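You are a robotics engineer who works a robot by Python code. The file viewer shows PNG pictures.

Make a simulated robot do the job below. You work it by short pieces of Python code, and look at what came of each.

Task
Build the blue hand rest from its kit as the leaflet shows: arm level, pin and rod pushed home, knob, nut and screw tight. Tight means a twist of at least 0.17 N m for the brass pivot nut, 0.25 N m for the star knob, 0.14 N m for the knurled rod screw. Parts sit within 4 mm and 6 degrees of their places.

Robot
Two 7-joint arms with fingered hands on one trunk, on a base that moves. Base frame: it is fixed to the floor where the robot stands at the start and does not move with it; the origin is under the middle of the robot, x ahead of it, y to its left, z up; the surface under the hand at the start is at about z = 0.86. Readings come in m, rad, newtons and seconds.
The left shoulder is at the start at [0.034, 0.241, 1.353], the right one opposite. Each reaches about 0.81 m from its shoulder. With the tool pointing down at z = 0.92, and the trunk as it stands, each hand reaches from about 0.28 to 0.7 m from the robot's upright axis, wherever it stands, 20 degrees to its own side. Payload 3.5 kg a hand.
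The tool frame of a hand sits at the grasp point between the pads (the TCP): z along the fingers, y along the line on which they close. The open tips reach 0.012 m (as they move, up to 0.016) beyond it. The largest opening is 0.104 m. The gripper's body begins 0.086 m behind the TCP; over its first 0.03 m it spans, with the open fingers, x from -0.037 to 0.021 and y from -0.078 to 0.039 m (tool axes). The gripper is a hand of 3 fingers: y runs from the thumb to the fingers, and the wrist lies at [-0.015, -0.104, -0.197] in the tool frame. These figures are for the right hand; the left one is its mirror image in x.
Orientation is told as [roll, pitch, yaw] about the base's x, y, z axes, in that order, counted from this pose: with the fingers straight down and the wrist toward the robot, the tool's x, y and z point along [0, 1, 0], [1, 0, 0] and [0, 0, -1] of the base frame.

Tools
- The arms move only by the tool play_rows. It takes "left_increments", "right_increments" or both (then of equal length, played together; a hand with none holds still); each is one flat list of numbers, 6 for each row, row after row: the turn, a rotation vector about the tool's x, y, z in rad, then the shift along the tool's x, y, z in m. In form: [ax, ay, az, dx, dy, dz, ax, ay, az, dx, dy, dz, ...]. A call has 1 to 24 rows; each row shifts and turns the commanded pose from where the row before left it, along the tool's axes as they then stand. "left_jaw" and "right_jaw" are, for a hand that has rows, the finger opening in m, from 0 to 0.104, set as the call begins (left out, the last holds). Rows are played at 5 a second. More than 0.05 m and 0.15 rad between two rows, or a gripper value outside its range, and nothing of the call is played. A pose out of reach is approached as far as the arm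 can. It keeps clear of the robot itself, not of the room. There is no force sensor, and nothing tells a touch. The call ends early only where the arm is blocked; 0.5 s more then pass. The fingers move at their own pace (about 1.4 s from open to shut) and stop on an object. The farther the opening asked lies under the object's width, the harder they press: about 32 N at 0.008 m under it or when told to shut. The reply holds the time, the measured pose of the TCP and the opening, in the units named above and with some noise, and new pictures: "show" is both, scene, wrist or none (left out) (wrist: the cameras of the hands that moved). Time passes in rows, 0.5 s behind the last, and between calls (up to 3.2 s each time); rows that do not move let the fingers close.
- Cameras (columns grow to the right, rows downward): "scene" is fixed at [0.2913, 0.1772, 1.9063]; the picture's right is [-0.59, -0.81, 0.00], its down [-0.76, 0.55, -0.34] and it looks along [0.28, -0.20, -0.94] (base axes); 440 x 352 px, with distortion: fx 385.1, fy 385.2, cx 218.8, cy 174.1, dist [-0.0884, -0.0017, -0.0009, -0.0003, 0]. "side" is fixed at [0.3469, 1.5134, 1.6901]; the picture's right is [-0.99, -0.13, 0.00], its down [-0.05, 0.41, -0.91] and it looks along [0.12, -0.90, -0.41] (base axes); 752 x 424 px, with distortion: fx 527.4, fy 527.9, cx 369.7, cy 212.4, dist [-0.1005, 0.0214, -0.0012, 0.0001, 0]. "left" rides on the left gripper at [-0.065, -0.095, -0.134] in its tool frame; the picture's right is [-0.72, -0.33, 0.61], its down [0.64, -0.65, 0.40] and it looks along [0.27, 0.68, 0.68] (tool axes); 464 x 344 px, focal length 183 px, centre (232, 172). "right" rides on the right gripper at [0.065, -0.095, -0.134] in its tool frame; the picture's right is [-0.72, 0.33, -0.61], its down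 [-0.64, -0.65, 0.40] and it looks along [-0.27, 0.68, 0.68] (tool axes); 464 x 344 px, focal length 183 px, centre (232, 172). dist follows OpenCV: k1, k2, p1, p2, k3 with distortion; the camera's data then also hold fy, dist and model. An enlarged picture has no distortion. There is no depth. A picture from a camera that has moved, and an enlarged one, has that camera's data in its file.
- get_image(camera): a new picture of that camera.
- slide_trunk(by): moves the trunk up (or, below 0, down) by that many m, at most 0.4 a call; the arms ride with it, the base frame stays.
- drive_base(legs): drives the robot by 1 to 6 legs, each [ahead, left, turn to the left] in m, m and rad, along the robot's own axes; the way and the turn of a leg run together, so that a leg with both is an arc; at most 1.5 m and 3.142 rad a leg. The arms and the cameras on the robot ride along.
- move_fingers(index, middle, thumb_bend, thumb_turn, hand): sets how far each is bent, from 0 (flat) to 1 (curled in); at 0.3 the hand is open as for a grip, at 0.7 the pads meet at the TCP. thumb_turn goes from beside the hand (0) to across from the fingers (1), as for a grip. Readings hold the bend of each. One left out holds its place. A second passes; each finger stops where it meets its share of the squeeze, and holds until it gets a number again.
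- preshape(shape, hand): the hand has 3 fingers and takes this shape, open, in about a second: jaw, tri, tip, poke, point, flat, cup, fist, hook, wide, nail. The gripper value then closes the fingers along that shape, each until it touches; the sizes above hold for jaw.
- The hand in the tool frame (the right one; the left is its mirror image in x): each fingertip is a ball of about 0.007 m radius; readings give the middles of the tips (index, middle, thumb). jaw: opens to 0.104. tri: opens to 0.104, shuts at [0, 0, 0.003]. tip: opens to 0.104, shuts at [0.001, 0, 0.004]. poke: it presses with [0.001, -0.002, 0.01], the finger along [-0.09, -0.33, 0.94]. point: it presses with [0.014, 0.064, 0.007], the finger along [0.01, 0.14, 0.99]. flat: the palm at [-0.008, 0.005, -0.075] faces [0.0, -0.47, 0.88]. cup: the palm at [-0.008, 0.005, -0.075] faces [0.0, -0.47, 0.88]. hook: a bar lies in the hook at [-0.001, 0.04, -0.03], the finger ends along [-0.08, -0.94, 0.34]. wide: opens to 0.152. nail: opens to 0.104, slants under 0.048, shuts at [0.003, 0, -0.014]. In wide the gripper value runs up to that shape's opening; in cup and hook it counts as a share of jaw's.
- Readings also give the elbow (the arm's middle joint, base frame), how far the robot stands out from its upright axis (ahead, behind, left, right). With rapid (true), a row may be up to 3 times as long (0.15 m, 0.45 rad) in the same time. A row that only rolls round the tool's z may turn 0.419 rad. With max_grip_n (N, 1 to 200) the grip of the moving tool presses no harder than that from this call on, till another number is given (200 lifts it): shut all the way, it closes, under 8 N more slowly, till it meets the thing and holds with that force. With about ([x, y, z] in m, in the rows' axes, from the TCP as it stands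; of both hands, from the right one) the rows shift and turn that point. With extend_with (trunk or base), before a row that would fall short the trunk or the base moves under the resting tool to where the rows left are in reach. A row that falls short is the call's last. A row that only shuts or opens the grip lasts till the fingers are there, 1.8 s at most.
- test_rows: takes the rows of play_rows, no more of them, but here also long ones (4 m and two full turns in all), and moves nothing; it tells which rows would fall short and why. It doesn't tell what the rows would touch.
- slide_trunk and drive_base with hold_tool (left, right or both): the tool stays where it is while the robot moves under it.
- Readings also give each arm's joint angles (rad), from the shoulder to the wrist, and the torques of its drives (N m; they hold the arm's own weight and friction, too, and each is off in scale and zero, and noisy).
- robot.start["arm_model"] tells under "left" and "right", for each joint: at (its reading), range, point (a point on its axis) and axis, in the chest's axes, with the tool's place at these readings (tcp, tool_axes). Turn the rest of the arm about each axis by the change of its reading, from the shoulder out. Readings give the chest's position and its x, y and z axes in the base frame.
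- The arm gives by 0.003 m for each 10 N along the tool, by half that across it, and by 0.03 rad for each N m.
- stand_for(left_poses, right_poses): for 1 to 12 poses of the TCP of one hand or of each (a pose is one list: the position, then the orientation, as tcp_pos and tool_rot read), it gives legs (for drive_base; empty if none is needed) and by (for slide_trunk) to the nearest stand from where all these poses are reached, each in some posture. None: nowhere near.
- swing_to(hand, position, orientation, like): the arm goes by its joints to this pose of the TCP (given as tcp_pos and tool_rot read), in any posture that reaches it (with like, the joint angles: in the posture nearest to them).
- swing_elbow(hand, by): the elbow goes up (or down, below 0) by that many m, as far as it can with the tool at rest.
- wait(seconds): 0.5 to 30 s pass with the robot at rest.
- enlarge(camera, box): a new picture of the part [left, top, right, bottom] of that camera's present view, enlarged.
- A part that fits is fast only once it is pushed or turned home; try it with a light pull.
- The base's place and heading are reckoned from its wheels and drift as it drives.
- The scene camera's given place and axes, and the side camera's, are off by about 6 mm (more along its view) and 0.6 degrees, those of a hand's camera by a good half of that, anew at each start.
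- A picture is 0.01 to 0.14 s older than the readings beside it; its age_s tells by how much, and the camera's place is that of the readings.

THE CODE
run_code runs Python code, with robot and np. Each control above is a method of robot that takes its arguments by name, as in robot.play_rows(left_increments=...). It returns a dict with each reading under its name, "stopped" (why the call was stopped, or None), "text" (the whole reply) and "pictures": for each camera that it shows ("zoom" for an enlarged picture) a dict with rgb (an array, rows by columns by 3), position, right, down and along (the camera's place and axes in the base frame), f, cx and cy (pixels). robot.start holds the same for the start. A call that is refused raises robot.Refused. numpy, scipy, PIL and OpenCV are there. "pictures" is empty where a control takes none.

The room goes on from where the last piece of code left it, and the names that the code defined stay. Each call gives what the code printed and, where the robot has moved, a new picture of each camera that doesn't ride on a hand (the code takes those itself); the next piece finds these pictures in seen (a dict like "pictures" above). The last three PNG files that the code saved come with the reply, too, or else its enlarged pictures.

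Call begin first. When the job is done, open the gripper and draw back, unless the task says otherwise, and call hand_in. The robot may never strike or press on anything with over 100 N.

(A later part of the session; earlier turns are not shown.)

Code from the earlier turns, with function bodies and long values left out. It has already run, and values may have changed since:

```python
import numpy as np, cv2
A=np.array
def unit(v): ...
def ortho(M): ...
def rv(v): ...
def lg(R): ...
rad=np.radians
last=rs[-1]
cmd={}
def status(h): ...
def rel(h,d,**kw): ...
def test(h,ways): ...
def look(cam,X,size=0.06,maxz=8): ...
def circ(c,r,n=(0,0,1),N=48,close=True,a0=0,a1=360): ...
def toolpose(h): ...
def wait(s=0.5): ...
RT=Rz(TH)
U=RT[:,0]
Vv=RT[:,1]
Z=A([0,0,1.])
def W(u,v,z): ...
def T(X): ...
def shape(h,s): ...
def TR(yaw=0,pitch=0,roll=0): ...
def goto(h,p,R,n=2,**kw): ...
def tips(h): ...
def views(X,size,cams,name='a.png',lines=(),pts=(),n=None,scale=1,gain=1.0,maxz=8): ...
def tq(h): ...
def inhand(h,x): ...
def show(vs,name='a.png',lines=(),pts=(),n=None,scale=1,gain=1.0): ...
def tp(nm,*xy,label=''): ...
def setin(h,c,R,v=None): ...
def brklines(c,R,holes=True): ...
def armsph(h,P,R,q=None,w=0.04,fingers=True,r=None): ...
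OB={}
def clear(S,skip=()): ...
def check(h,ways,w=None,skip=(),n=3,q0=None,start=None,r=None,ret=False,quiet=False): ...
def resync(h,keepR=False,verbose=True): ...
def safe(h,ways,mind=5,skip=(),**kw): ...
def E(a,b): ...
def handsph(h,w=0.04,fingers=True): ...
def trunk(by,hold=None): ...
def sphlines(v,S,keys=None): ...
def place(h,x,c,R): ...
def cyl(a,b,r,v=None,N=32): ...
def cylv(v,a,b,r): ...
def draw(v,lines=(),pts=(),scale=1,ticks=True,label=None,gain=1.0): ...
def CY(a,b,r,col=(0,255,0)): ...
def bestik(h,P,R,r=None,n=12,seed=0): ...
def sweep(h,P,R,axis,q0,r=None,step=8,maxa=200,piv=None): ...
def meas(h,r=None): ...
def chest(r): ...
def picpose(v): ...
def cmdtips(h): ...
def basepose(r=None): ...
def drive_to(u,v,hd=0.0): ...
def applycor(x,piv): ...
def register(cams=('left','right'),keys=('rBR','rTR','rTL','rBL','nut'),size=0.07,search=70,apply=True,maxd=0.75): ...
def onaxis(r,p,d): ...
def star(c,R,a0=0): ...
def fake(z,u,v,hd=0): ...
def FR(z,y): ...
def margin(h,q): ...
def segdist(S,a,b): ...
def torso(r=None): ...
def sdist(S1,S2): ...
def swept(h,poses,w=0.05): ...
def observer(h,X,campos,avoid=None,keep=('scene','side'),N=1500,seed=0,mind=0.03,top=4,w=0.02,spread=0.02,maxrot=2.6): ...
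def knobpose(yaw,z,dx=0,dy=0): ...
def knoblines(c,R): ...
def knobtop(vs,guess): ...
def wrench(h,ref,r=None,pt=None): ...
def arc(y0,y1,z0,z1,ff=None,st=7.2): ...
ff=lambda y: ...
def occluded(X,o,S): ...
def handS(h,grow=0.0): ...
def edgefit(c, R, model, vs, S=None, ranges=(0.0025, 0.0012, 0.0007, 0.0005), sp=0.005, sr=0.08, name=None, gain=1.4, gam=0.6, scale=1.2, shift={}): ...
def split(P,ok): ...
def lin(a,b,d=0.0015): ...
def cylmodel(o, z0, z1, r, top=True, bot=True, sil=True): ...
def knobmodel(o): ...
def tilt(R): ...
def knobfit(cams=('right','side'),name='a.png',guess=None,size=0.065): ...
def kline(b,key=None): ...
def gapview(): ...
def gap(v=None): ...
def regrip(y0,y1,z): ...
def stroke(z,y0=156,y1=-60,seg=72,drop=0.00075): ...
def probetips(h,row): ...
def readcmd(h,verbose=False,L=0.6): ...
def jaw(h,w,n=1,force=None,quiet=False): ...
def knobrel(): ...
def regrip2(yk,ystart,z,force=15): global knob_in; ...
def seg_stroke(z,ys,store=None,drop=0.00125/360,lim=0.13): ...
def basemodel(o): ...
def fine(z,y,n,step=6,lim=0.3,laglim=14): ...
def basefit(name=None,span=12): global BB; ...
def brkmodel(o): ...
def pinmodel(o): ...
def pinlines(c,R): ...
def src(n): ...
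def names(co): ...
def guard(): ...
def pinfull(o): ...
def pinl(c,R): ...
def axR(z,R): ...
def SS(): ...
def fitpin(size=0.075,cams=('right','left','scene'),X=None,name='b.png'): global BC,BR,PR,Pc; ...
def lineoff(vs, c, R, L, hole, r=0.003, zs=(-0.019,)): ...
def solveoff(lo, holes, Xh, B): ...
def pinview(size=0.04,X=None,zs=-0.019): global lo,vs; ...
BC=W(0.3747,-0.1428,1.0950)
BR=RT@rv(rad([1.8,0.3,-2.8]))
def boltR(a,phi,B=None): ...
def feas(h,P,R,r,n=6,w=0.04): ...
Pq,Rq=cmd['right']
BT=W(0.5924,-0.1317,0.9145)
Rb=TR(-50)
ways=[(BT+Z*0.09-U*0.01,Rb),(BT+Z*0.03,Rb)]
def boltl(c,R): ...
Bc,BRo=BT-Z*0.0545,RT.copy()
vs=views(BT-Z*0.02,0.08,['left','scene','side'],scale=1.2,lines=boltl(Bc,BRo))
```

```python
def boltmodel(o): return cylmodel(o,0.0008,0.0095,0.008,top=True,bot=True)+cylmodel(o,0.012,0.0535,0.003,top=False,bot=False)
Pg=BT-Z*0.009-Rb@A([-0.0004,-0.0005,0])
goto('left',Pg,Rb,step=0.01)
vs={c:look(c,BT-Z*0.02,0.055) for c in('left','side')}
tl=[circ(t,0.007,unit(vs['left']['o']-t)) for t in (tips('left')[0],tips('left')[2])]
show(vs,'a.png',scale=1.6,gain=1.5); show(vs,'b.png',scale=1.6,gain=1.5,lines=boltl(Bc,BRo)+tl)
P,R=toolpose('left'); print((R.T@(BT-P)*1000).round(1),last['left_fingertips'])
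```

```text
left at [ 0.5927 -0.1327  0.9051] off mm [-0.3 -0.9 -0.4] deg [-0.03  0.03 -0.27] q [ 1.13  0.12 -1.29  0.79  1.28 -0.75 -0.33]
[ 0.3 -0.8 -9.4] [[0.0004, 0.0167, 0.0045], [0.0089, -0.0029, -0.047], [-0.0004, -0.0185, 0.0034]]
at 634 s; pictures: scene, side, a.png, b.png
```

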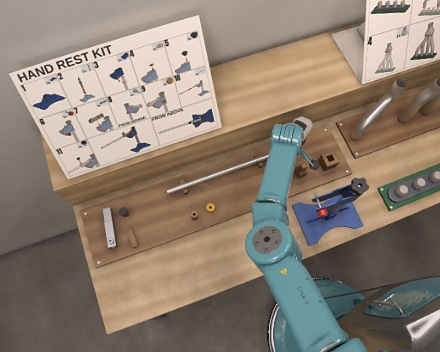

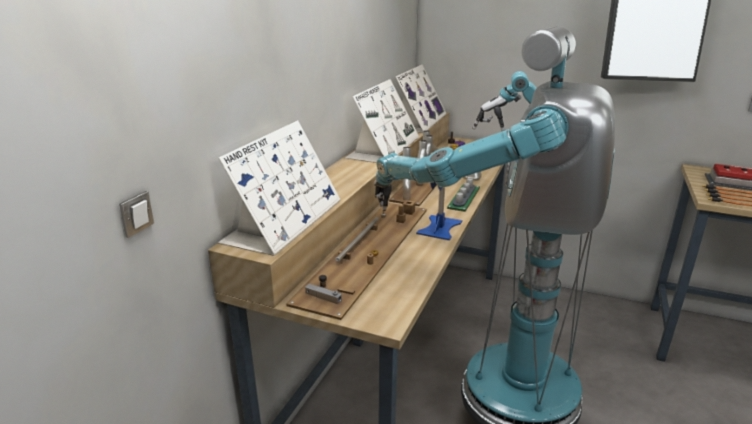

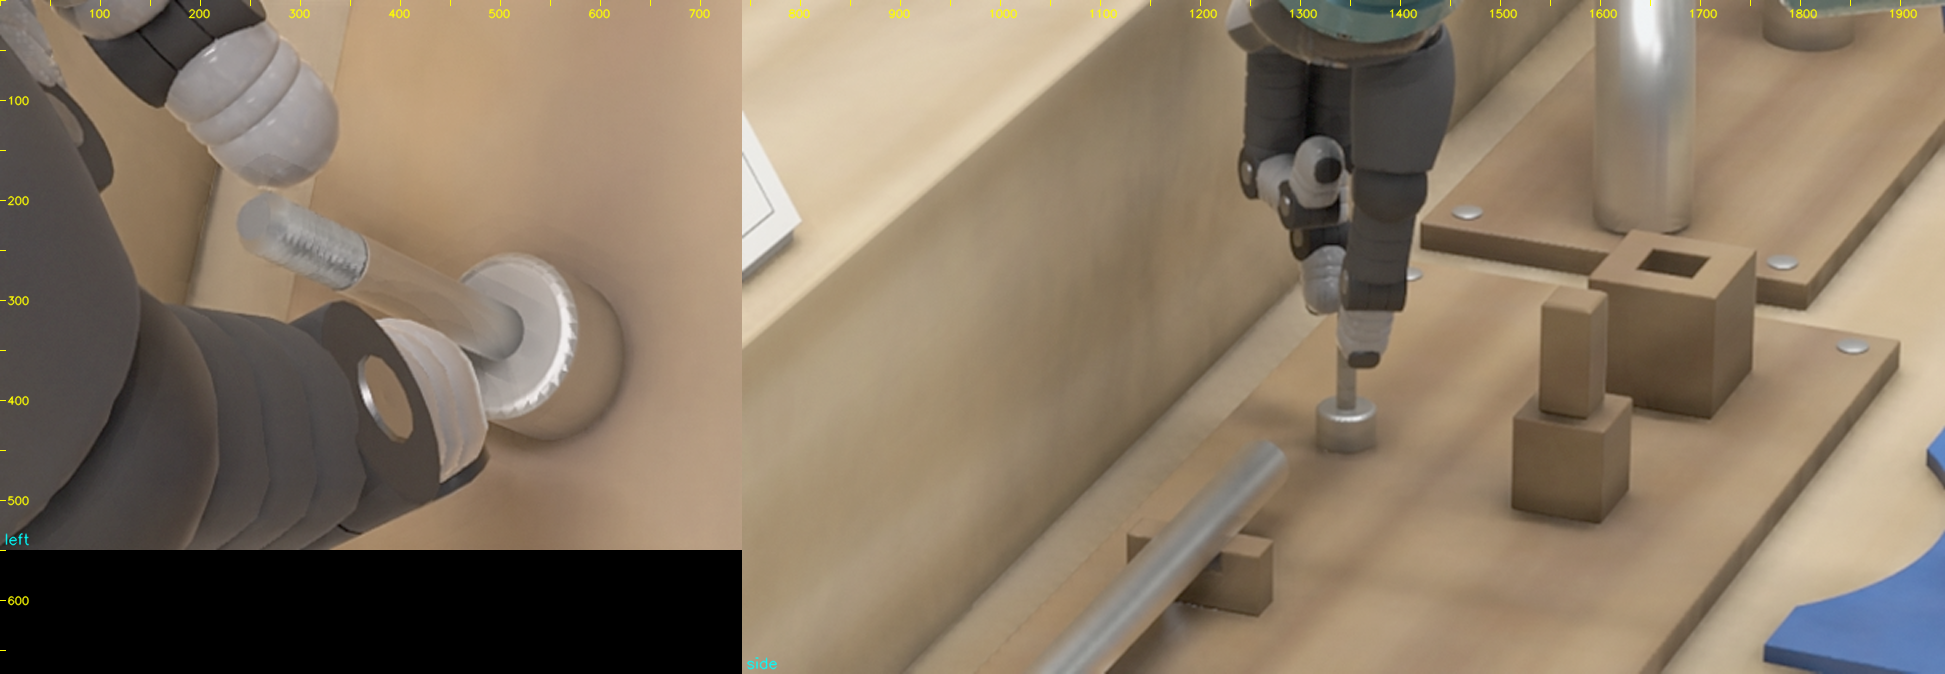

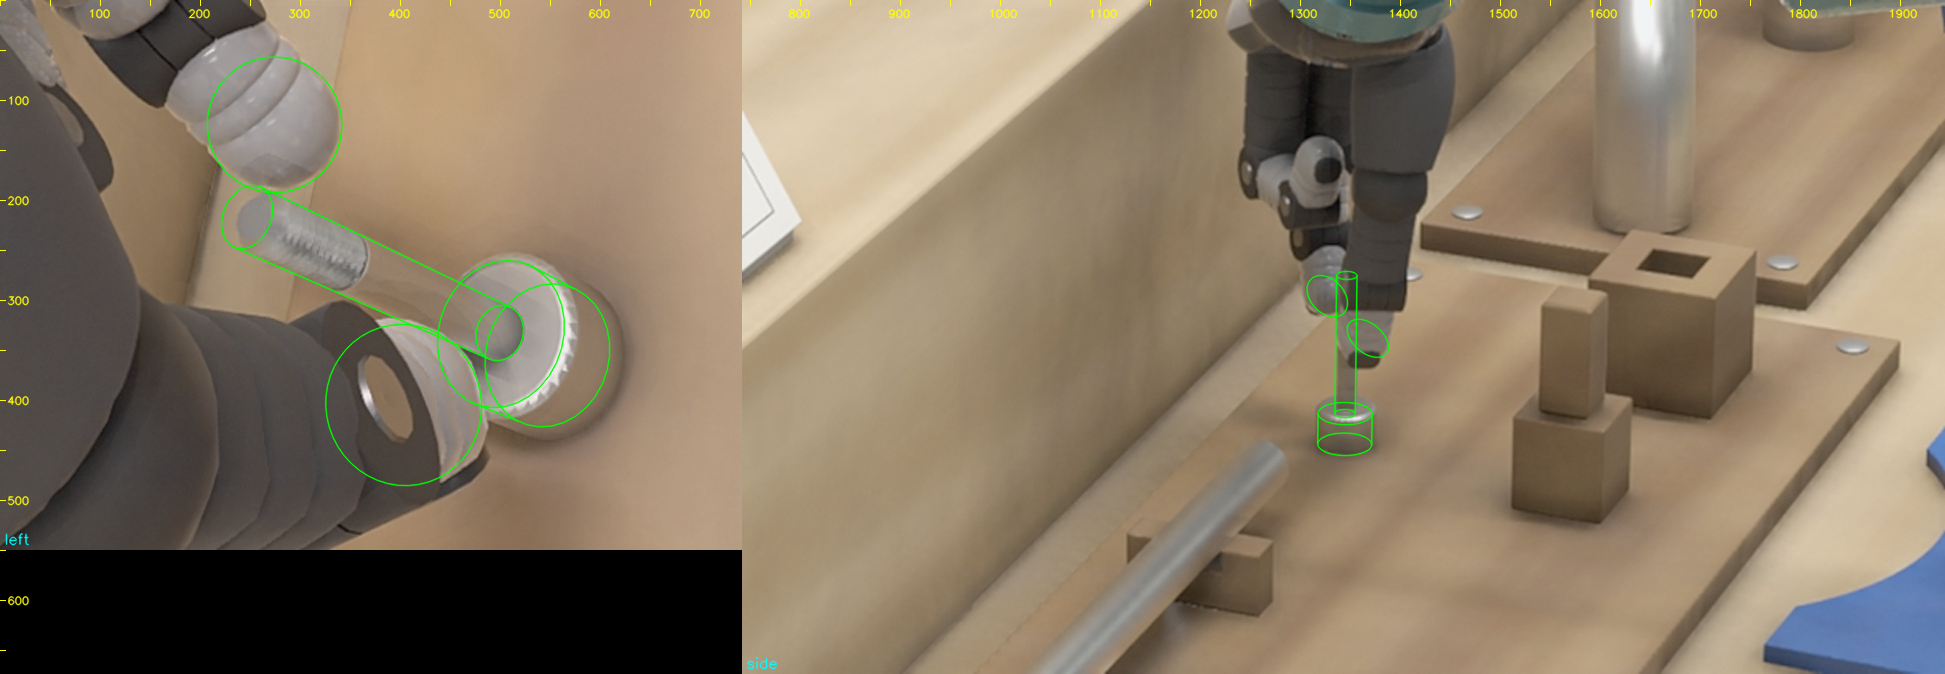

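```python
jaw('left',0.013); jaw('left',0.009)
v1={c+'1':look(c,BT-Z*0.02,0.055) for c in('left',)}
jaw('left',0.005); jaw('left',0.0,force=12)
v1.update({c:look(c,BT-Z*0.02,0.055) for c in('left','side')})
show(v1,'a.png',scale=1.2,gain=1.5)
```

```text
left tip w 0.0122 tips [[-0.9, 12.8, 4.1], [9.4, -3.2, -48.0], [0.1, -12.7, 2.0]] [0.65, 0.93, 0.65, 1.0]
left tip w 0.0086 tips [[-1.0, 9.5, 4.3], [9.7, -4.3, -47.9], [0.5, -10.6, 2.0]] [0.69, 0.93, 0.66, 1.0]
left cmd off record by mm [-0.5  0.2  0.3] deg [-0.06 -0.06 -0.03]
left tip w 0.0086 tips [[-1.7, 8.7, 3.8], [9.6, -3.2, -48.5], [-1.2, -9.3, 2.1]] [0.7, 0.94, 0.67, 1.0]
left cmd off record by mm [ 0.3 -0.4  0.7] deg [ 0.05  0.01 -0.  ]
left tip w 0.0056 tips [[-2.7, 7.0, 3.5], [9.6, -3.5, -56.0], [-0.3, -7.1, 1.9]] [0.7, 0.99, 0.68, 1.0]
left cmd off record by mm [ 0.5  0.6 -0.7] deg [-0.05 -0.01  0.03]
at 637 s; pictures: scene, side
```

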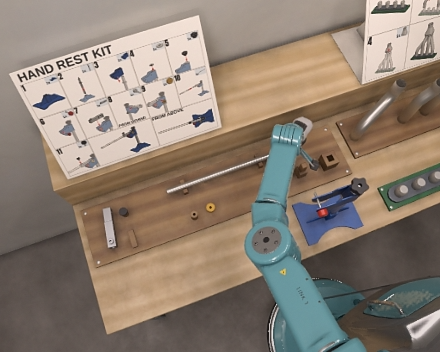

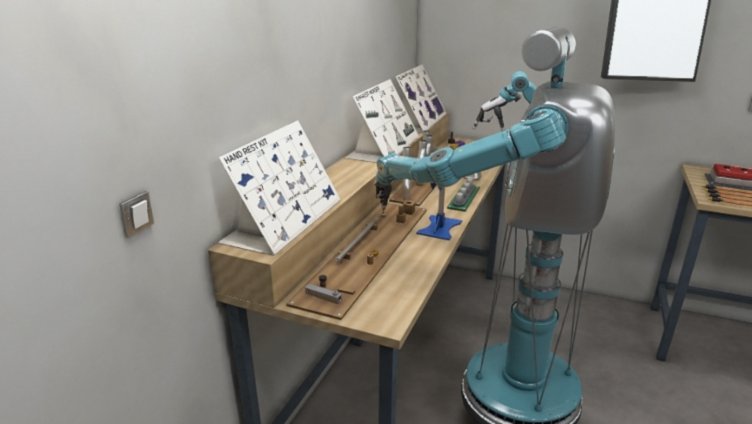

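```python
show(v1,'a.png',scale=1.1,gain=1.5)
```

```text
at 637 s; pictures: a.png
```

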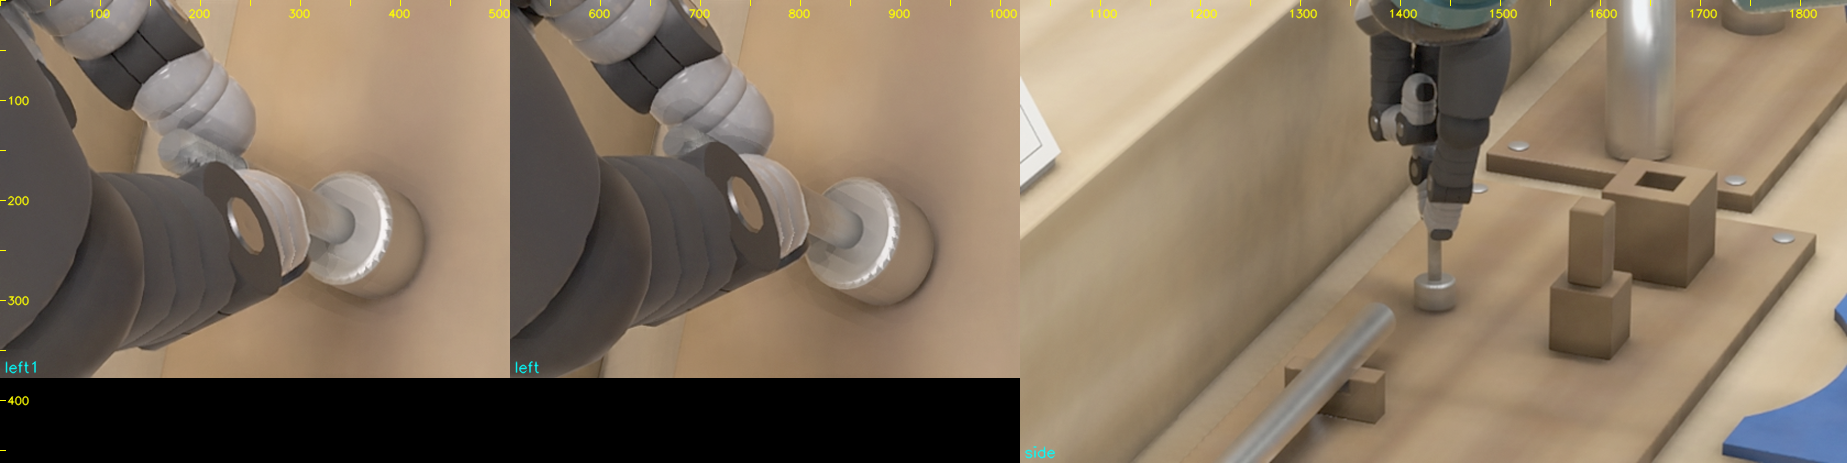

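```python
bolt_L=setin('left',Bc,BRo)
rel('left',Z*0.008,step=0.004); wait(1.5); print(last['left_width'],last['left_fingertips'])
v1={'left1':look('left',inhand('left',bolt_L)[0]+Z*0.03,0.055)}
rel('left',Z*0.02,step=0.008); wait(1.5); print(last['left_width'],last['left_fingertips'])
v1.update({c:look(c,inhand('left',bolt_L)[0]+Z*0.03,0.055) for c in('left','side')})
show(v1,'a.png',scale=1.1,gain=1.5)
```

```text
left t 637.9 p [ 0.5376 -0.2815  0.9121] rpy [  0.    0.  -65.3] err mm [-0.7 -0.8 -1. ] deg [-0.03 -0.01 -0.12] w 0.0052 q [ 1.16  0.14 -1.33  0.82  1.3  -0.74 -0.3 ]
0.0058 [[-0.0009, 0.0084, 0.0033], [0.0091, -0.0023, -0.0579], [-0.001, -0.0094, 0.0032]]
left t 640.4 p [ 0.54   -0.2813  0.9324] rpy [  0.    0.  -65.3] err mm [ 1.7 -0.6 -0.7] deg [-0.03 -0.01 -0.12] w 0.0058 q [ 1.18  0.17 -1.33  0.89  1.28 -0.78 -0.25]
0.0069 [[-0.0009, 0.0084, 0.0033], [0.0091, -0.0023, -0.0579], [-0.0002, -0.0097, 0.0013]]
at 642 s; pictures: scene, side, a.png
```

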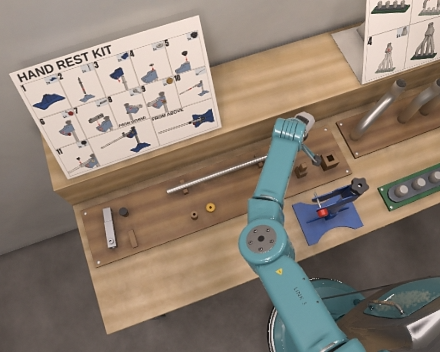

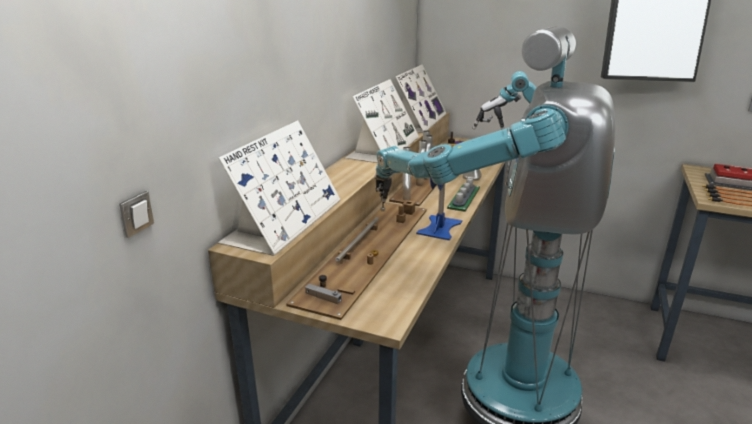

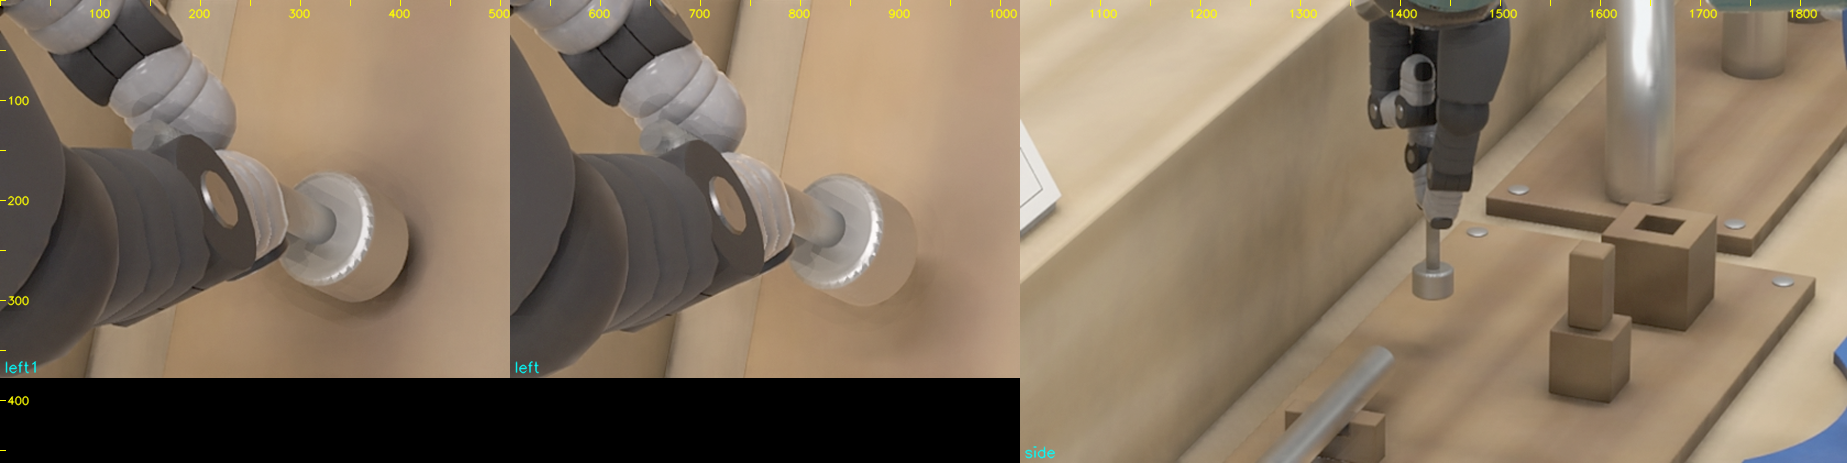

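```python
OB.pop('bolt',None)
AA=25
def handover(Xh,psi,t,yawL):
    # right: z forward (yaw psi), x down, pitched up by AA-t ; bolt leans by t
    Rr=FR((1,0,0),(0,1,0)); Rr=rv(Z*rad(psi))@rv(-Vv*rad(AA-t))@Rr
    b=Rr@A([-np.cos(rad(AA)),0,np.sin(rad(AA))])
    Rl=TR(yawL); k=np.cross(Z,b); Rl=rv(unit(k)*np.arcsin(np.linalg.norm(k)))@Rl if np.linalg.norm(k)>1e-6 else Rl
    return (Xh-Rr@A([0,0,0.003]),Rr),(Xh+b*0.040,Rl),b
r=fake(1.31,-0.09,0.17,0); TS=torso() 
for Xh in (W(0.39,0.19,1.0),):
  for psi in (0,25,50):
    for t in (0,12,25):
      for yl in (-40,-80):
        (Pr_,Rr_),(Pl_,Rl_),b=handover(Xh,psi,t,yl)
        qr=bestik('right',Pr_,Rr_,r,4); ql=bestik('left',Pl_,Rl_,r,4)
        if not qr or not ql: print(psi,t,yl,'none',len(qr),len(ql)); continue
        qr=max(qr,key=lambda q:margin('right',q)); ql=max(ql,key=lambda q:margin('left',q))
        Sr=armsph('right',Pr_,Rr_,qr,0.03,r=r); Sl=armsph('left',Pl_,Rl_,ql,0.015,r=r)
        print(psi,t,yl,T(b).round(2),'m',margin('right',qr).round(2),margin('left',ql).round(2),clear(Sr)[0],clear(Sl)[0],round(1000*sdist(np.concatenate(list(Sr.values())),np.concatenate(list(Sl.values())))),qr.round(1))
```

```text
0 0 -40 [-0. -0.  1.] m 0.5 0.69 (5, 'cam', 'table') (162, 'fingers', 'pinholder') 26 [ 1.   0.3 -2.1  1.4 -1.4 -1.3  0.6]
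0 0 -80 [-0. -0.  1.] m 0.5 0.52 (5, 'cam', 'table') (167, 'fingers', 'pinholder') 23 [ 1.   0.3 -2.1  1.4 -1.4 -1.3  0.6]
0 12 -40 [ 0.21 -0.    0.98] m 0.64 0.72 (33, 'cam', 'table') (156, 'fingers', 'pinholder') 26 [ 0.9  0.4 -1.9  1.6 -1.3 -1.1  0.5]
0 12 -80 [ 0.21 -0.    0.98] m 0.64 0.47 (33, 'cam', 'table') (162, 'fingers', 'pinholder') 23 [ 0.9  0.4 -1.9  1.6 -1.3 -1.1  0.5]
0 25 -40 [0.42 0.   0.91] m 0.73 0.64 (69, 'cam', 'table') (148, 'fingers', 'pinholder') 26 [ 0.9  0.4 -1.8  1.8 -1.  -0.9  0.4]
0 25 -80 [0.42 0.   0.91] m 0.73 0.4 (69, 'cam', 'table') (144, 'wrist', 'leaflet') 23 [ 0.9  0.4 -1.8  1.8 -1.  -0.9  0.4]
25 0 -40 [-0. -0.  1.] m 0.77 0.69 (5, 'cam', 'table') (162, 'fingers', 'pinholder') 24 [ 0.5  0.4 -1.1  1.3  0.1  0.8 -1.4]
25 0 -80 [-0. -0.  1.] m 0.77 0.52 (5, 'cam', 'table') (167, 'fingers', 'pinholder') 23 [ 0.5  0.4 -1.1  1.3  0.1  0.8 -1.4]
25 12 -40 [0.19 0.09 0.98] m 0.91 0.83 (29, 'cam', 'table') (157, 'fingers', 'pinholder') 24 [ 0.6  0.5 -1.2  1.5  0.4  0.5 -1.5]
25 12 -80 [0.19 0.09 0.98] m 0.91 0.56 (29, 'cam', 'table') (163, 'fingers', 'pinholder') 23 [ 0.6  0.5 -1.2  1.5  0.4  0.5 -1.5]
25 25 -40 [0.38 0.18 0.91] m 0.83 0.83 (60, 'cam', 'table') (150, 'fingers', 'pinholder') 24 [ 0.5  0.5 -1.1  1.7 -0.1  0.2 -0.8]
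25 25 -80 [0.38 0.18 0.91] m 0.83 0.6 (60, 'cam', 'table') (157, 'fingers', 'pinholder') 23 [ 0.5  0.5 -1.1  1.7 -0.1  0.2 -0.8]
50 0 -40 [-0. -0.  1.] m 0.72 0.69 (5, 'cam', 'table') (162, 'fingers', 'pinholder') 23 [ 0.9  0.3 -1.5  0.8  0.2  1.3 -1.1]
50 0 -80 [-0. -0.  1.] m 0.72 0.52 (5, 'cam', 'table') (167, 'fingers', 'pinholder') 24 [ 0.9  0.3 -1.5  0.8  0.2  1.3 -1.1]
50 12 -40 [0.13 0.16 0.98] m 0.83 0.79 (1, 'wrist', 'nose') (159, 'fingers', 'pinholder') 23 [ 0.7  0.4 -1.2  1.1 -0.2  1.  -0.7]
50 12 -80 [0.13 0.16 0.98] m 0.83 0.65 (1, 'wrist', 'nose') (164, 'fingers', 'pinholder') 24 [ 0.7  0.4 -1.2  1.1 -0.2  1.  -0.7]
50 25 -40 [0.27 0.32 0.91] m 0.96 0.93 (-24, 'wrist', 'nose') (154, 'fingers', 'pinholder') 23 [ 0.9  0.6 -1.5  1.3 -0.1  0.7 -0.6]
50 25 -80 [0.27 0.32 0.91] m 0.96 0.84 (-24, 'wrist', 'nose') (158, 'fingers', 'pinholder') 24 [ 0.9  0.6 -1.5  1.3 -0.1  0.7 -0.6]
at 642 s; pictures: none, as the robot has not moved
```

```python
safe('left',[(cmd['left'][0]+Z*0.05,cmd['left'][1]),(W(0.54,-0.06,1.03),TR(-45))],step=0.015,mind=10)
jaw('right',0.032,force=15)
drive_to(-0.09,0.25,0)
print(last['left_width'])
Xh=W(0.39,0.27,1.0)
(Pr_,Rr_),(Pl_,Rl_),b=handover(Xh,5,25,-40)
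safe('left',[(Pl_,Rl_)],step=0.015,ang=0.06,mind=15)
print(last['left_width'],last['left_fingertips'])
ways=[(W(0.27,0.05,1.06),ortho(rv(0.5*lg(Rr_@cmd['right'][1].T))@cmd['right'][1])),(Pr_-Rr_[:,2]*0.07,Rr_)]
print(test('right',ways+[(Pr_,Rr_)])); check('right',ways+[(Pr_,Rr_)],n=5)
```

```text
clear [(27, ('fingers', 'shelf'), '1/9'), (42, ('palm', 'shelf'), '1/9'), (56, ('fingers', 'peg'), '1/9')] ik err 0.0 q [ 1.27  0.58 -1.32  1.57  1.16 -0.98  0.19]
left t 644.5 p [ 0.5056 -0.1997  1.0297] rpy [  0.1   0.3 -60.2] err mm [-0.2 -1.4 -0.3] deg [ 0.31  0.04 -0.1 ] w 0.0069 q [ 1.27  0.56 -1.31  1.56  1.16 -0.99  0.18]
right tip w 0.0317 tips [[0.5, 22.0, 4.0], [-8.9, -3.8, -48.1], [-0.1, -24.5, 2.8]] [0.58, 0.93, 0.58, 1.0]
left cmd re-synced by mm [-3.7  6.5 -0.4] deg [0. 0. 0.] from reading mm [-0.3 -0.3  1.2]
right cmd re-synced by mm [-0.6  5.7  0.3] deg [0. 0. 0.] from reading mm [0.2 0.3 1. ]
base at [-0.082  0.245  0.   ] 0.2
0.0069
clear [(153, ('fingers', 'pinholder'), '3/5'), (160, ('fingers', 'mat'), '1/5'), (165, ('fingers', 'blk2'), '1/5')] ik err 0.0 q [ 1.32  0.35 -1.3   1.35  1.44 -1.26  0.32]
left t 651.3 p [0.4635 0.1558 1.0392] rpy [-18.2  17.7 -57.6] err mm [ 0.  -0.6  2.9] deg [0.28 0.15 0.29] w 0.007 q [ 1.31  0.34 -1.28  1.35  1.43 -1.27  0.32]
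0.007 [[-0.0009, 0.0084, 0.0033], [0.0091, -0.0023, -0.0579], [-0.0002, -0.0097, 0.0013]]
right hand would fall short: row 1, 2, 3, 4, 5 (row 1: joint 4 at its end (1 is at the shoulder); short by 0.091 m and 0.401 rad; another posture of the arm reaches the last pose; with extend_with the robot looks for a place from which the rows are in reach)
right fingertips at the last pose, as now bent (base frame): [[0.453, 0.182, 1.001], [0.398, 0.164, 1.009], [0.444, 0.136, 1.001]]
clear [(27, ('arm', 'other arm'), '28/28'), (65, ('cam', 'table'), '28/28'), (68, ('fingers', 'pinhead'), '7/28'), (76, ('fingers', 'knobtop'), '3/28'), (80, ('fingers', 'nose'), '7/28')] ik err 170.9 q [ 0.82  0.5  -1.67  1.81 -1.1  -0.77  0.37]
at 651 s; pictures: scene, side
```

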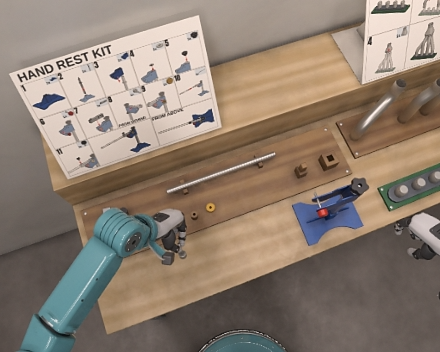

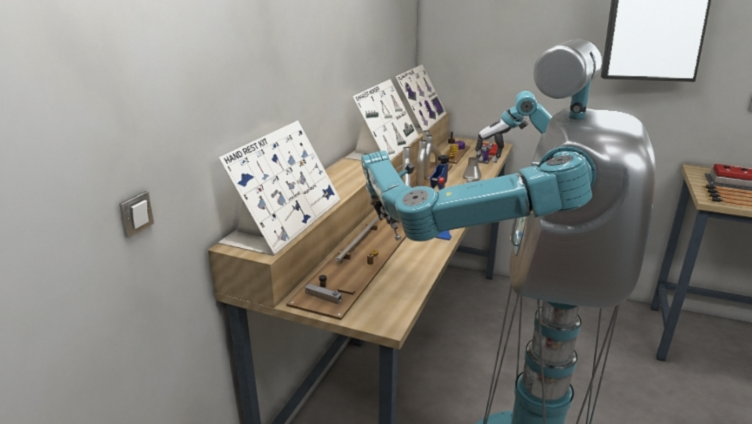

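```python
Pq,Rq=cmd['right']; print(T(Pq),last['right_joint angles'],T(A(last['right_elbow'])))
def slerp(Ra,Rb_,t): return ortho(rv(t*lg(Rb_@Ra.T))@Ra)
pre=(Pr_-Rr_[:,2]*0.07,Rr_)
for nm,ways in (('a',[(W(0.22,-0.15,0.98),Rq),(W(0.25,0.03,0.95),slerp(Rq,Rr_,0.5)),pre]),
                ('b',[(W(0.23,-0.12,0.97),slerp(Rq,Rr_,0.15)),(W(0.27,0.08,0.96),slerp(Rq,Rr_,0.55)),pre])):
    print(nm,test('right',ways+[(Pr_,Rr_)])); check('right',ways+[(Pr_,Rr_)],n=4)
```

```text
[ 0.2285 -0.1775  1.1234] [-0.304, 0.859, 0.904, 2.402, 1.22, -1.677, 0.154] [-0.079  -0.2372  1.1359]
a every row is in reach
right fingertips at the last pose, as now bent (base frame): [[0.453, 0.182, 1.001], [0.398, 0.164, 1.009], [0.444, 0.136, 1.001]]
clear [(27, ('arm', 'other arm'), '35/35'), (65, ('cam', 'table'), '35/35'), (76, ('fingers', 'knobtop'), '2/35'), (82, ('palm', 'knobtop'), '4/35')] ik err 10.4 q [ 0.12  0.25 -0.77  1.81 -0.4  -0.13 -0.95]
b every row is in reach
right fingertips at the last pose, as now bent (base frame): [[0.453, 0.182, 1.001], [0.398, 0.164, 1.01], [0.444, 0.136, 1.001]]
clear [(27, ('arm', 'other arm'), '34/34'), (65, ('cam', 'table'), '34/34'), (76, ('fingers', 'knobtop'), '2/34'), (84, ('fingers', 'brk'), '3/34')] ik err 5.1 q [ 0.11  0.24 -0.75  1.81 -0.29 -0.13 -1.07]
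at 651 s; pictures: scene, side
```

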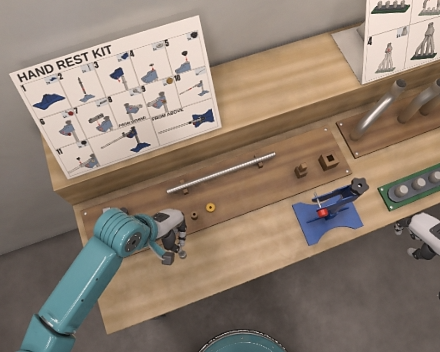

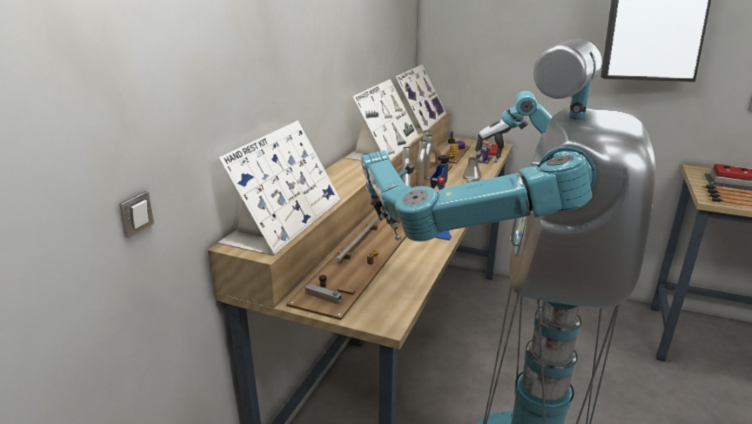

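```python
safe('right',ways,step=0.03,mind=15)
def boltmodel(o): return cylmodel(o,0.001,0.0105,0.0085,top=True,bot=True)+cylmodel(o,0.014,0.0535,0.003,top=False,bot=False)
def boltl(c,R): return [CY(c+R[:,2]*0.001,c+R[:,2]*0.0105,0.0085),CY(c+R[:,2]*0.0115,c+R[:,2]*0.054,0.003)]
Bc,BRo=inhand('left',bolt_L)
vs=views(Bc+BRo[:,2]*0.015,0.07,['right','left','side'],scale=1.15,lines=boltl(Bc,BRo),gain=1.4)
```

```text
clear [(74, ('arm', 'other arm'), '30/30'), (76, ('fingers', 'knobtop'), '2/30'), (84, ('fingers', 'brk'), '3/30')] ik err 5.1 q [-0.12  0.26 -0.73  1.99 -0.38 -0.12 -1.13]
right t 657.2 p [0.3729 0.1729 1.0004] rpy [-90.2  -0.2  80.2] err mm [-2.1  0.8  0.4] deg [ 0.14 -0.21  0.28] w 0.033 q [-0.13  0.26 -0.73  1.99 -0.39 -0.1  -1.12]
at 657 s; pictures: scene, side, a.png
```

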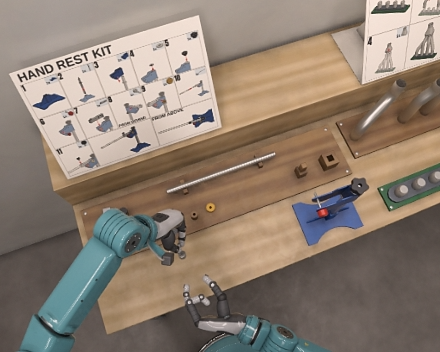

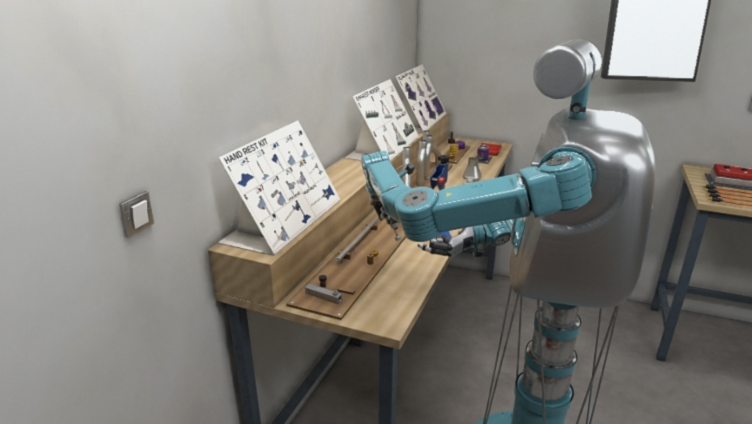

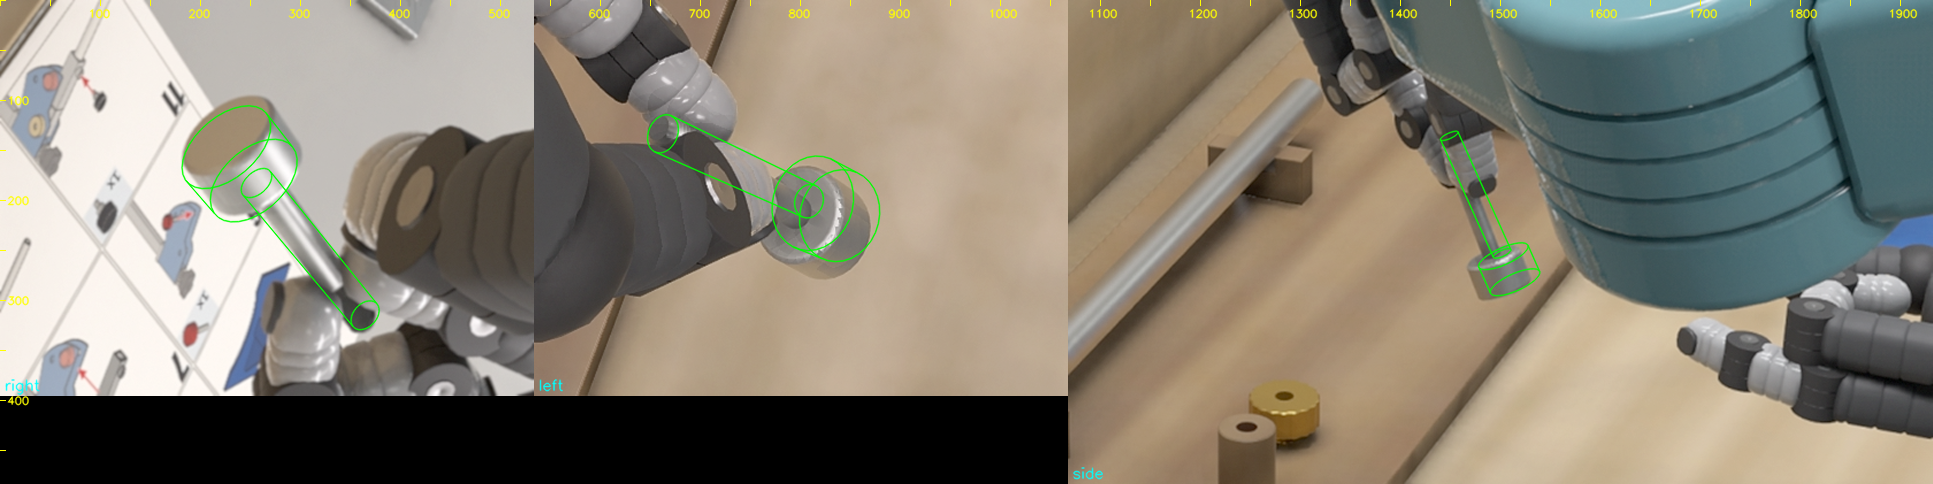

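```python
und=tp('a',(258,178),(795,213),label='under head')
tipb=Bc+BRo[:,2]*0.043
BRo=axR(tipb-und,BRo); Bc=und-BRo[:,2]*0.0115
hv={c:vs[c] for c in('right','left')}
Bc,BRo=edgefit(Bc,BRo,boltmodel,hv,SS(),name='b.png',ranges=(0.002,0.0012,0.0007,0.0005),scale=2,gain=1.3)
print(T(Bc).round(4),T(BRo[:,2]).round(3),T(b).round(3))
```

```text
under head [0.3923 0.2718 1.0067] [0.5, 0.5]
[0.387  0.2717 0.9956] [ 0.436 -0.009  0.9  ] [0.421 0.037 0.906]
at 657 s; pictures: b.png
```

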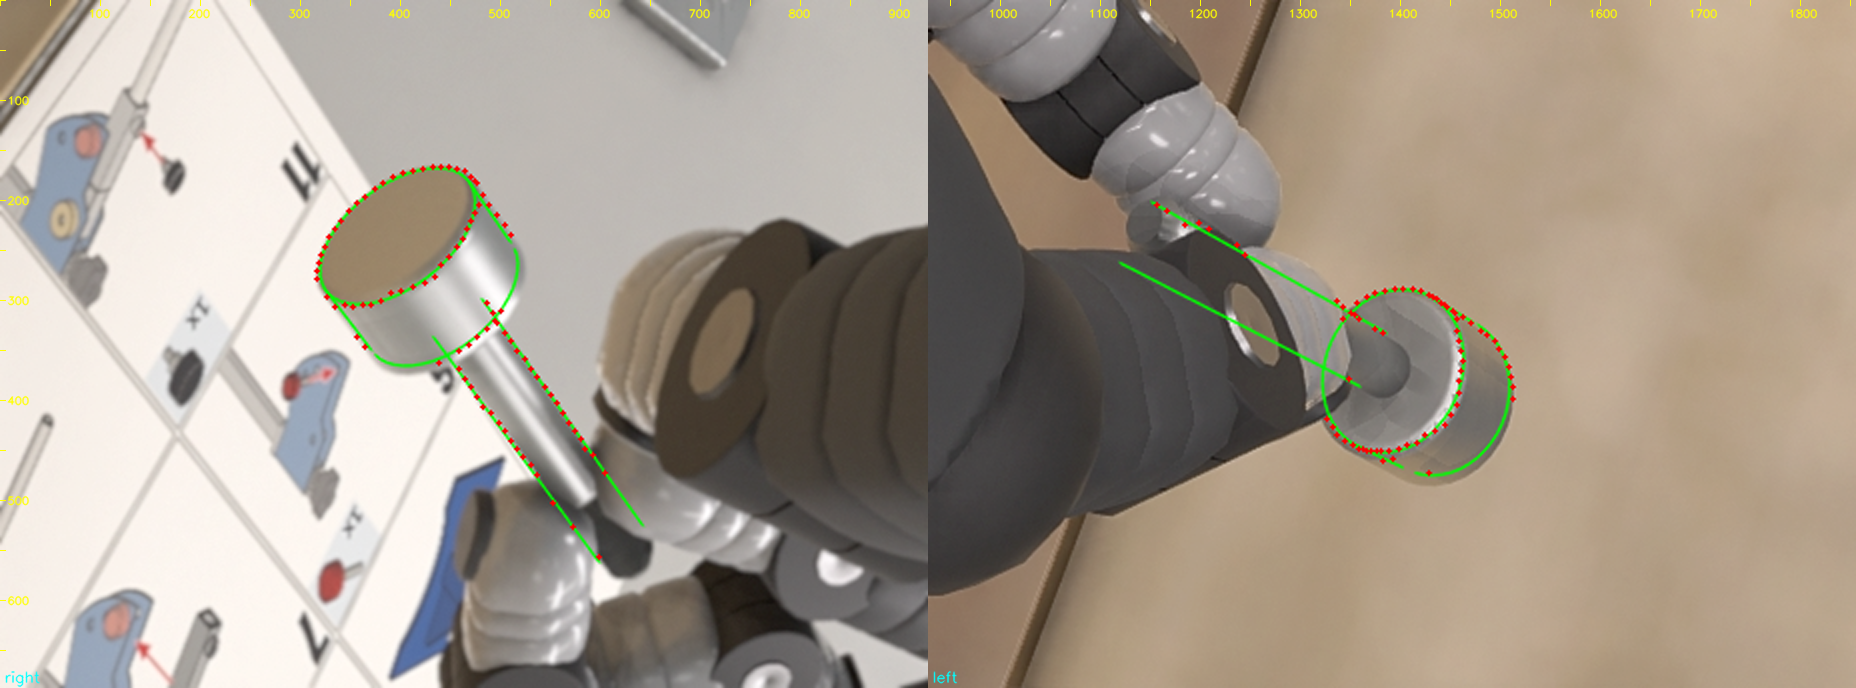

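```python
def align(R,a,b_):
    a=unit(R@A(a,float)); k=np.cross(a,unit(b_)); s=np.linalg.norm(k)
    return R if s<1e-9 else ortho(rv(k/s*np.arctan2(s,a@unit(b_)))@R)
bt=A([-np.cos(rad(AA)),0,np.sin(rad(AA))])
bolt_L=setin('left',Bc,BRo)
Rg=align(Rr_,bt,BRo[:,2]); Pg=Bc+BRo[:,2]*0.0047-Rg@A([0,-0.001,0.0033])
safe('right',[(Pg-Rg[:,2]*0.025,Rg)],step=0.015,mind=10)
goto('right',Pg,Rg,step=0.01)
vs={c:look(c,Bc+BRo[:,2]*0.012,0.055) for c in ('right','left','side')}
hv={c:vs[c] for c in('right','left')}
Bc,BRo=edgefit(Bc,BRo,boltmodel,hv,SS(),ranges=(0.0015,0.001,0.0007,0.0005))
P,R=toolpose('right'); print('pinch point in right tool',(R.T@(Bc+BRo[:,2]*0.0047-P)*1000).round(1),(R.T@BRo[:,2]).round(3),last['right_fingertips'])
tl=[circ(t,0.007,unit(vs[c]['o']-t)) for t in (tips('right')[0],tips('right')[2]) for c in ('right',)]
show(vs,'a.png',scale=1.15,gain=1.3); show(vs,'b.png',scale=1.15,gain=1.3,lines=boltl(Bc,BRo)+[lin(tips('right')[0],tips('right')[2])])
```

```text
clear [(39, ('arm', 'other arm'), '3/3'), (77, ('cam', 'table'), '3/3'), (130, ('palm', 'table'), '3/3')] ik err 0.0 q [ 0.    0.21 -0.72  1.87 -0.34 -0.11 -1.08]
right t 658.1 p [0.4159 0.1679 1.0002] rpy [-89.4  -2.4  79.3] err mm [-2.9  0.2  0. ] deg [-0.05 -0.15  0.51] w 0.033 q [-0.    0.22 -0.72  1.87 -0.34 -0.1  -1.07]
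right at [0.3854 0.2723 0.9993] off mm [-0.3 -0.1 -0.6] deg [-0.03 -0.14  0.09] q [ 0.08  0.2  -0.73  1.8  -0.32 -0.1  -1.05]
pinch point in right tool [-0.  -0.9  3.5] [-0.907  0.009  0.421] [[0.0003, 0.0229, 0.0046], [-0.0096, -0.0028, -0.0461], [-0.0001, -0.0245, 0.0028]]
at 660 s; pictures: scene, side, a.png, b.png
```

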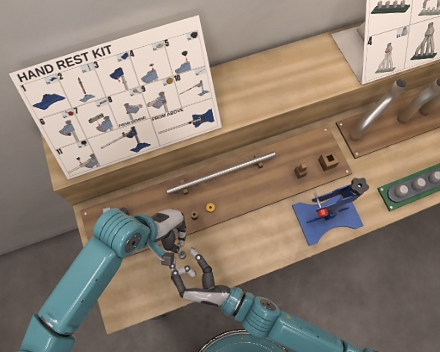

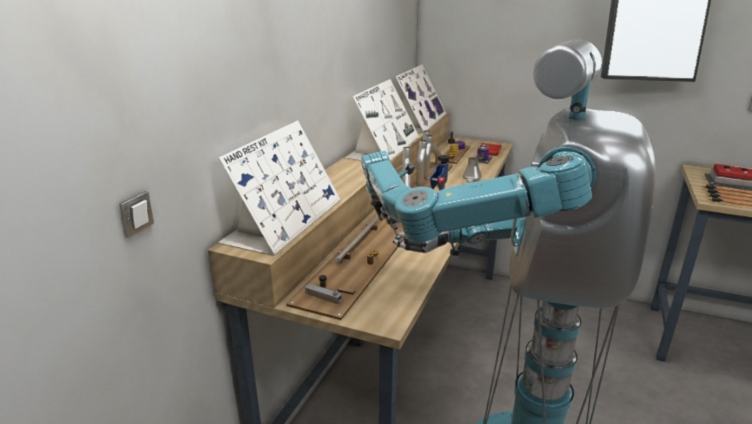

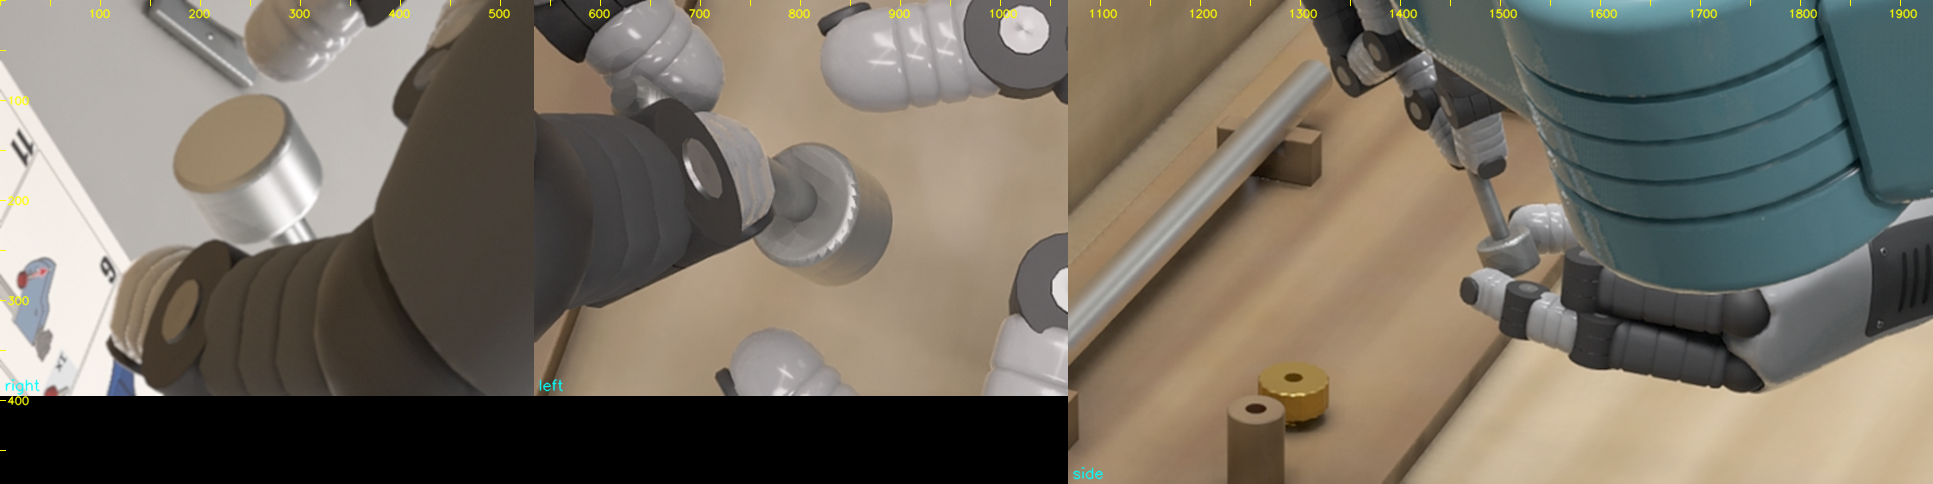

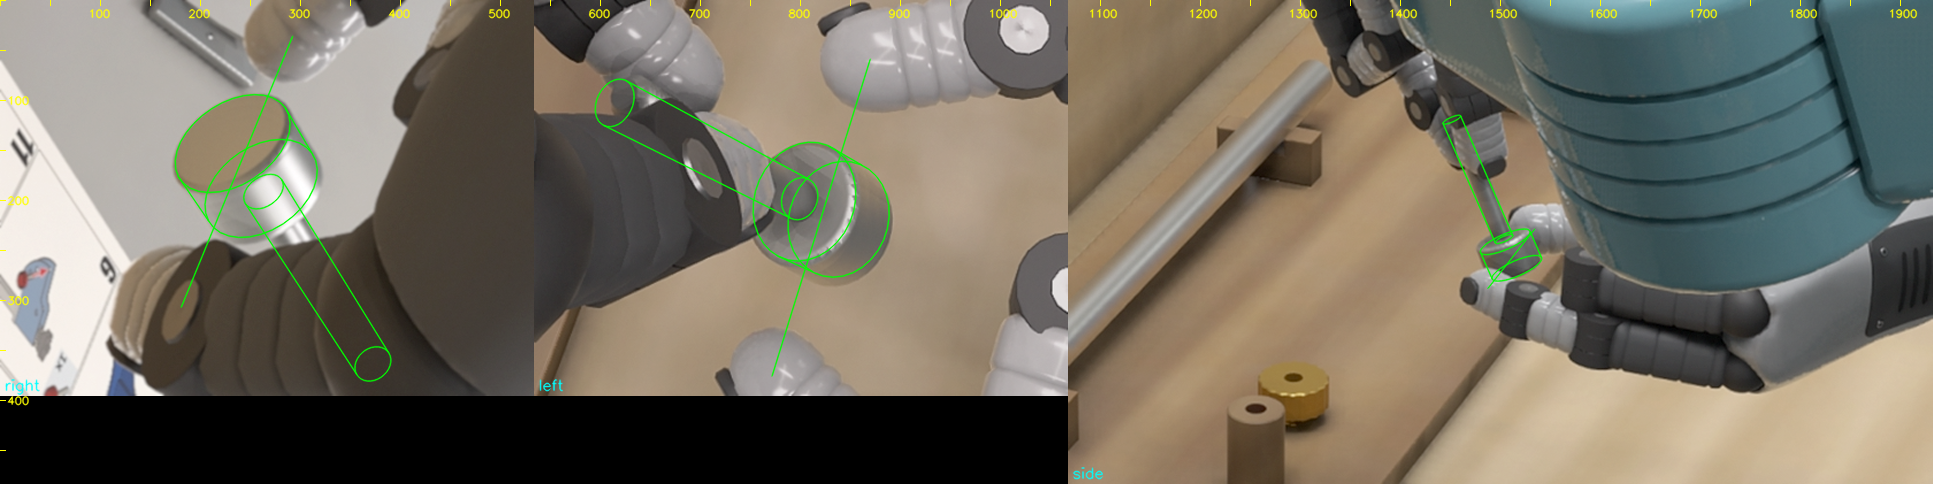

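```python
jaw('right',0.025); jaw('right',0.020); jaw('right',0.016); jaw('right',0.006,force=18)
vs={c:look(c,Bc+BRo[:,2]*0.012,0.055) for c in ('right','left','side')}
show(vs,'a.png',scale=1.15,gain=1.3); print(last['left_width'])
```

```text
right tip w 0.022 tips [[0.1, 19.2, 4.0], [-9.3, -4.1, -47.3], [-0.3, -20.1, 2.9]] [0.6, 0.93, 0.61, 1.0]
right cmd off record by mm [-2.   0.9  0.4] deg [ 0.   -0.19  0.31]
right tip w 0.0196 tips [[0.3, 18.5, 3.9], [-9.3, -4.1, -47.3], [-0.2, -19.7, 2.7]] [0.61, 0.93, 0.62, 1.0]
right tip w 0.0159 tips [[0.4, 14.0, 4.4], [-9.3, -4.1, -47.3], [0.7, -16.1, 3.2]] [0.63, 0.93, 0.63, 1.0]
right cmd off record by mm [-0.6  0.3  0.5] deg [ 0.02 -0.03  0.04]
right tip w 0.0134 tips [[1.7, 11.8, 3.6], [-8.3, -4.6, -53.1], [0.2, -13.8, 3.1]] [0.66, 0.97, 0.64, 1.0]
right cmd off record by mm [ 0.9 -0.1 -0.1] deg [-0.01  0.03 -0.01]
0.0058
at 663 s; pictures: scene, side, a.png
```

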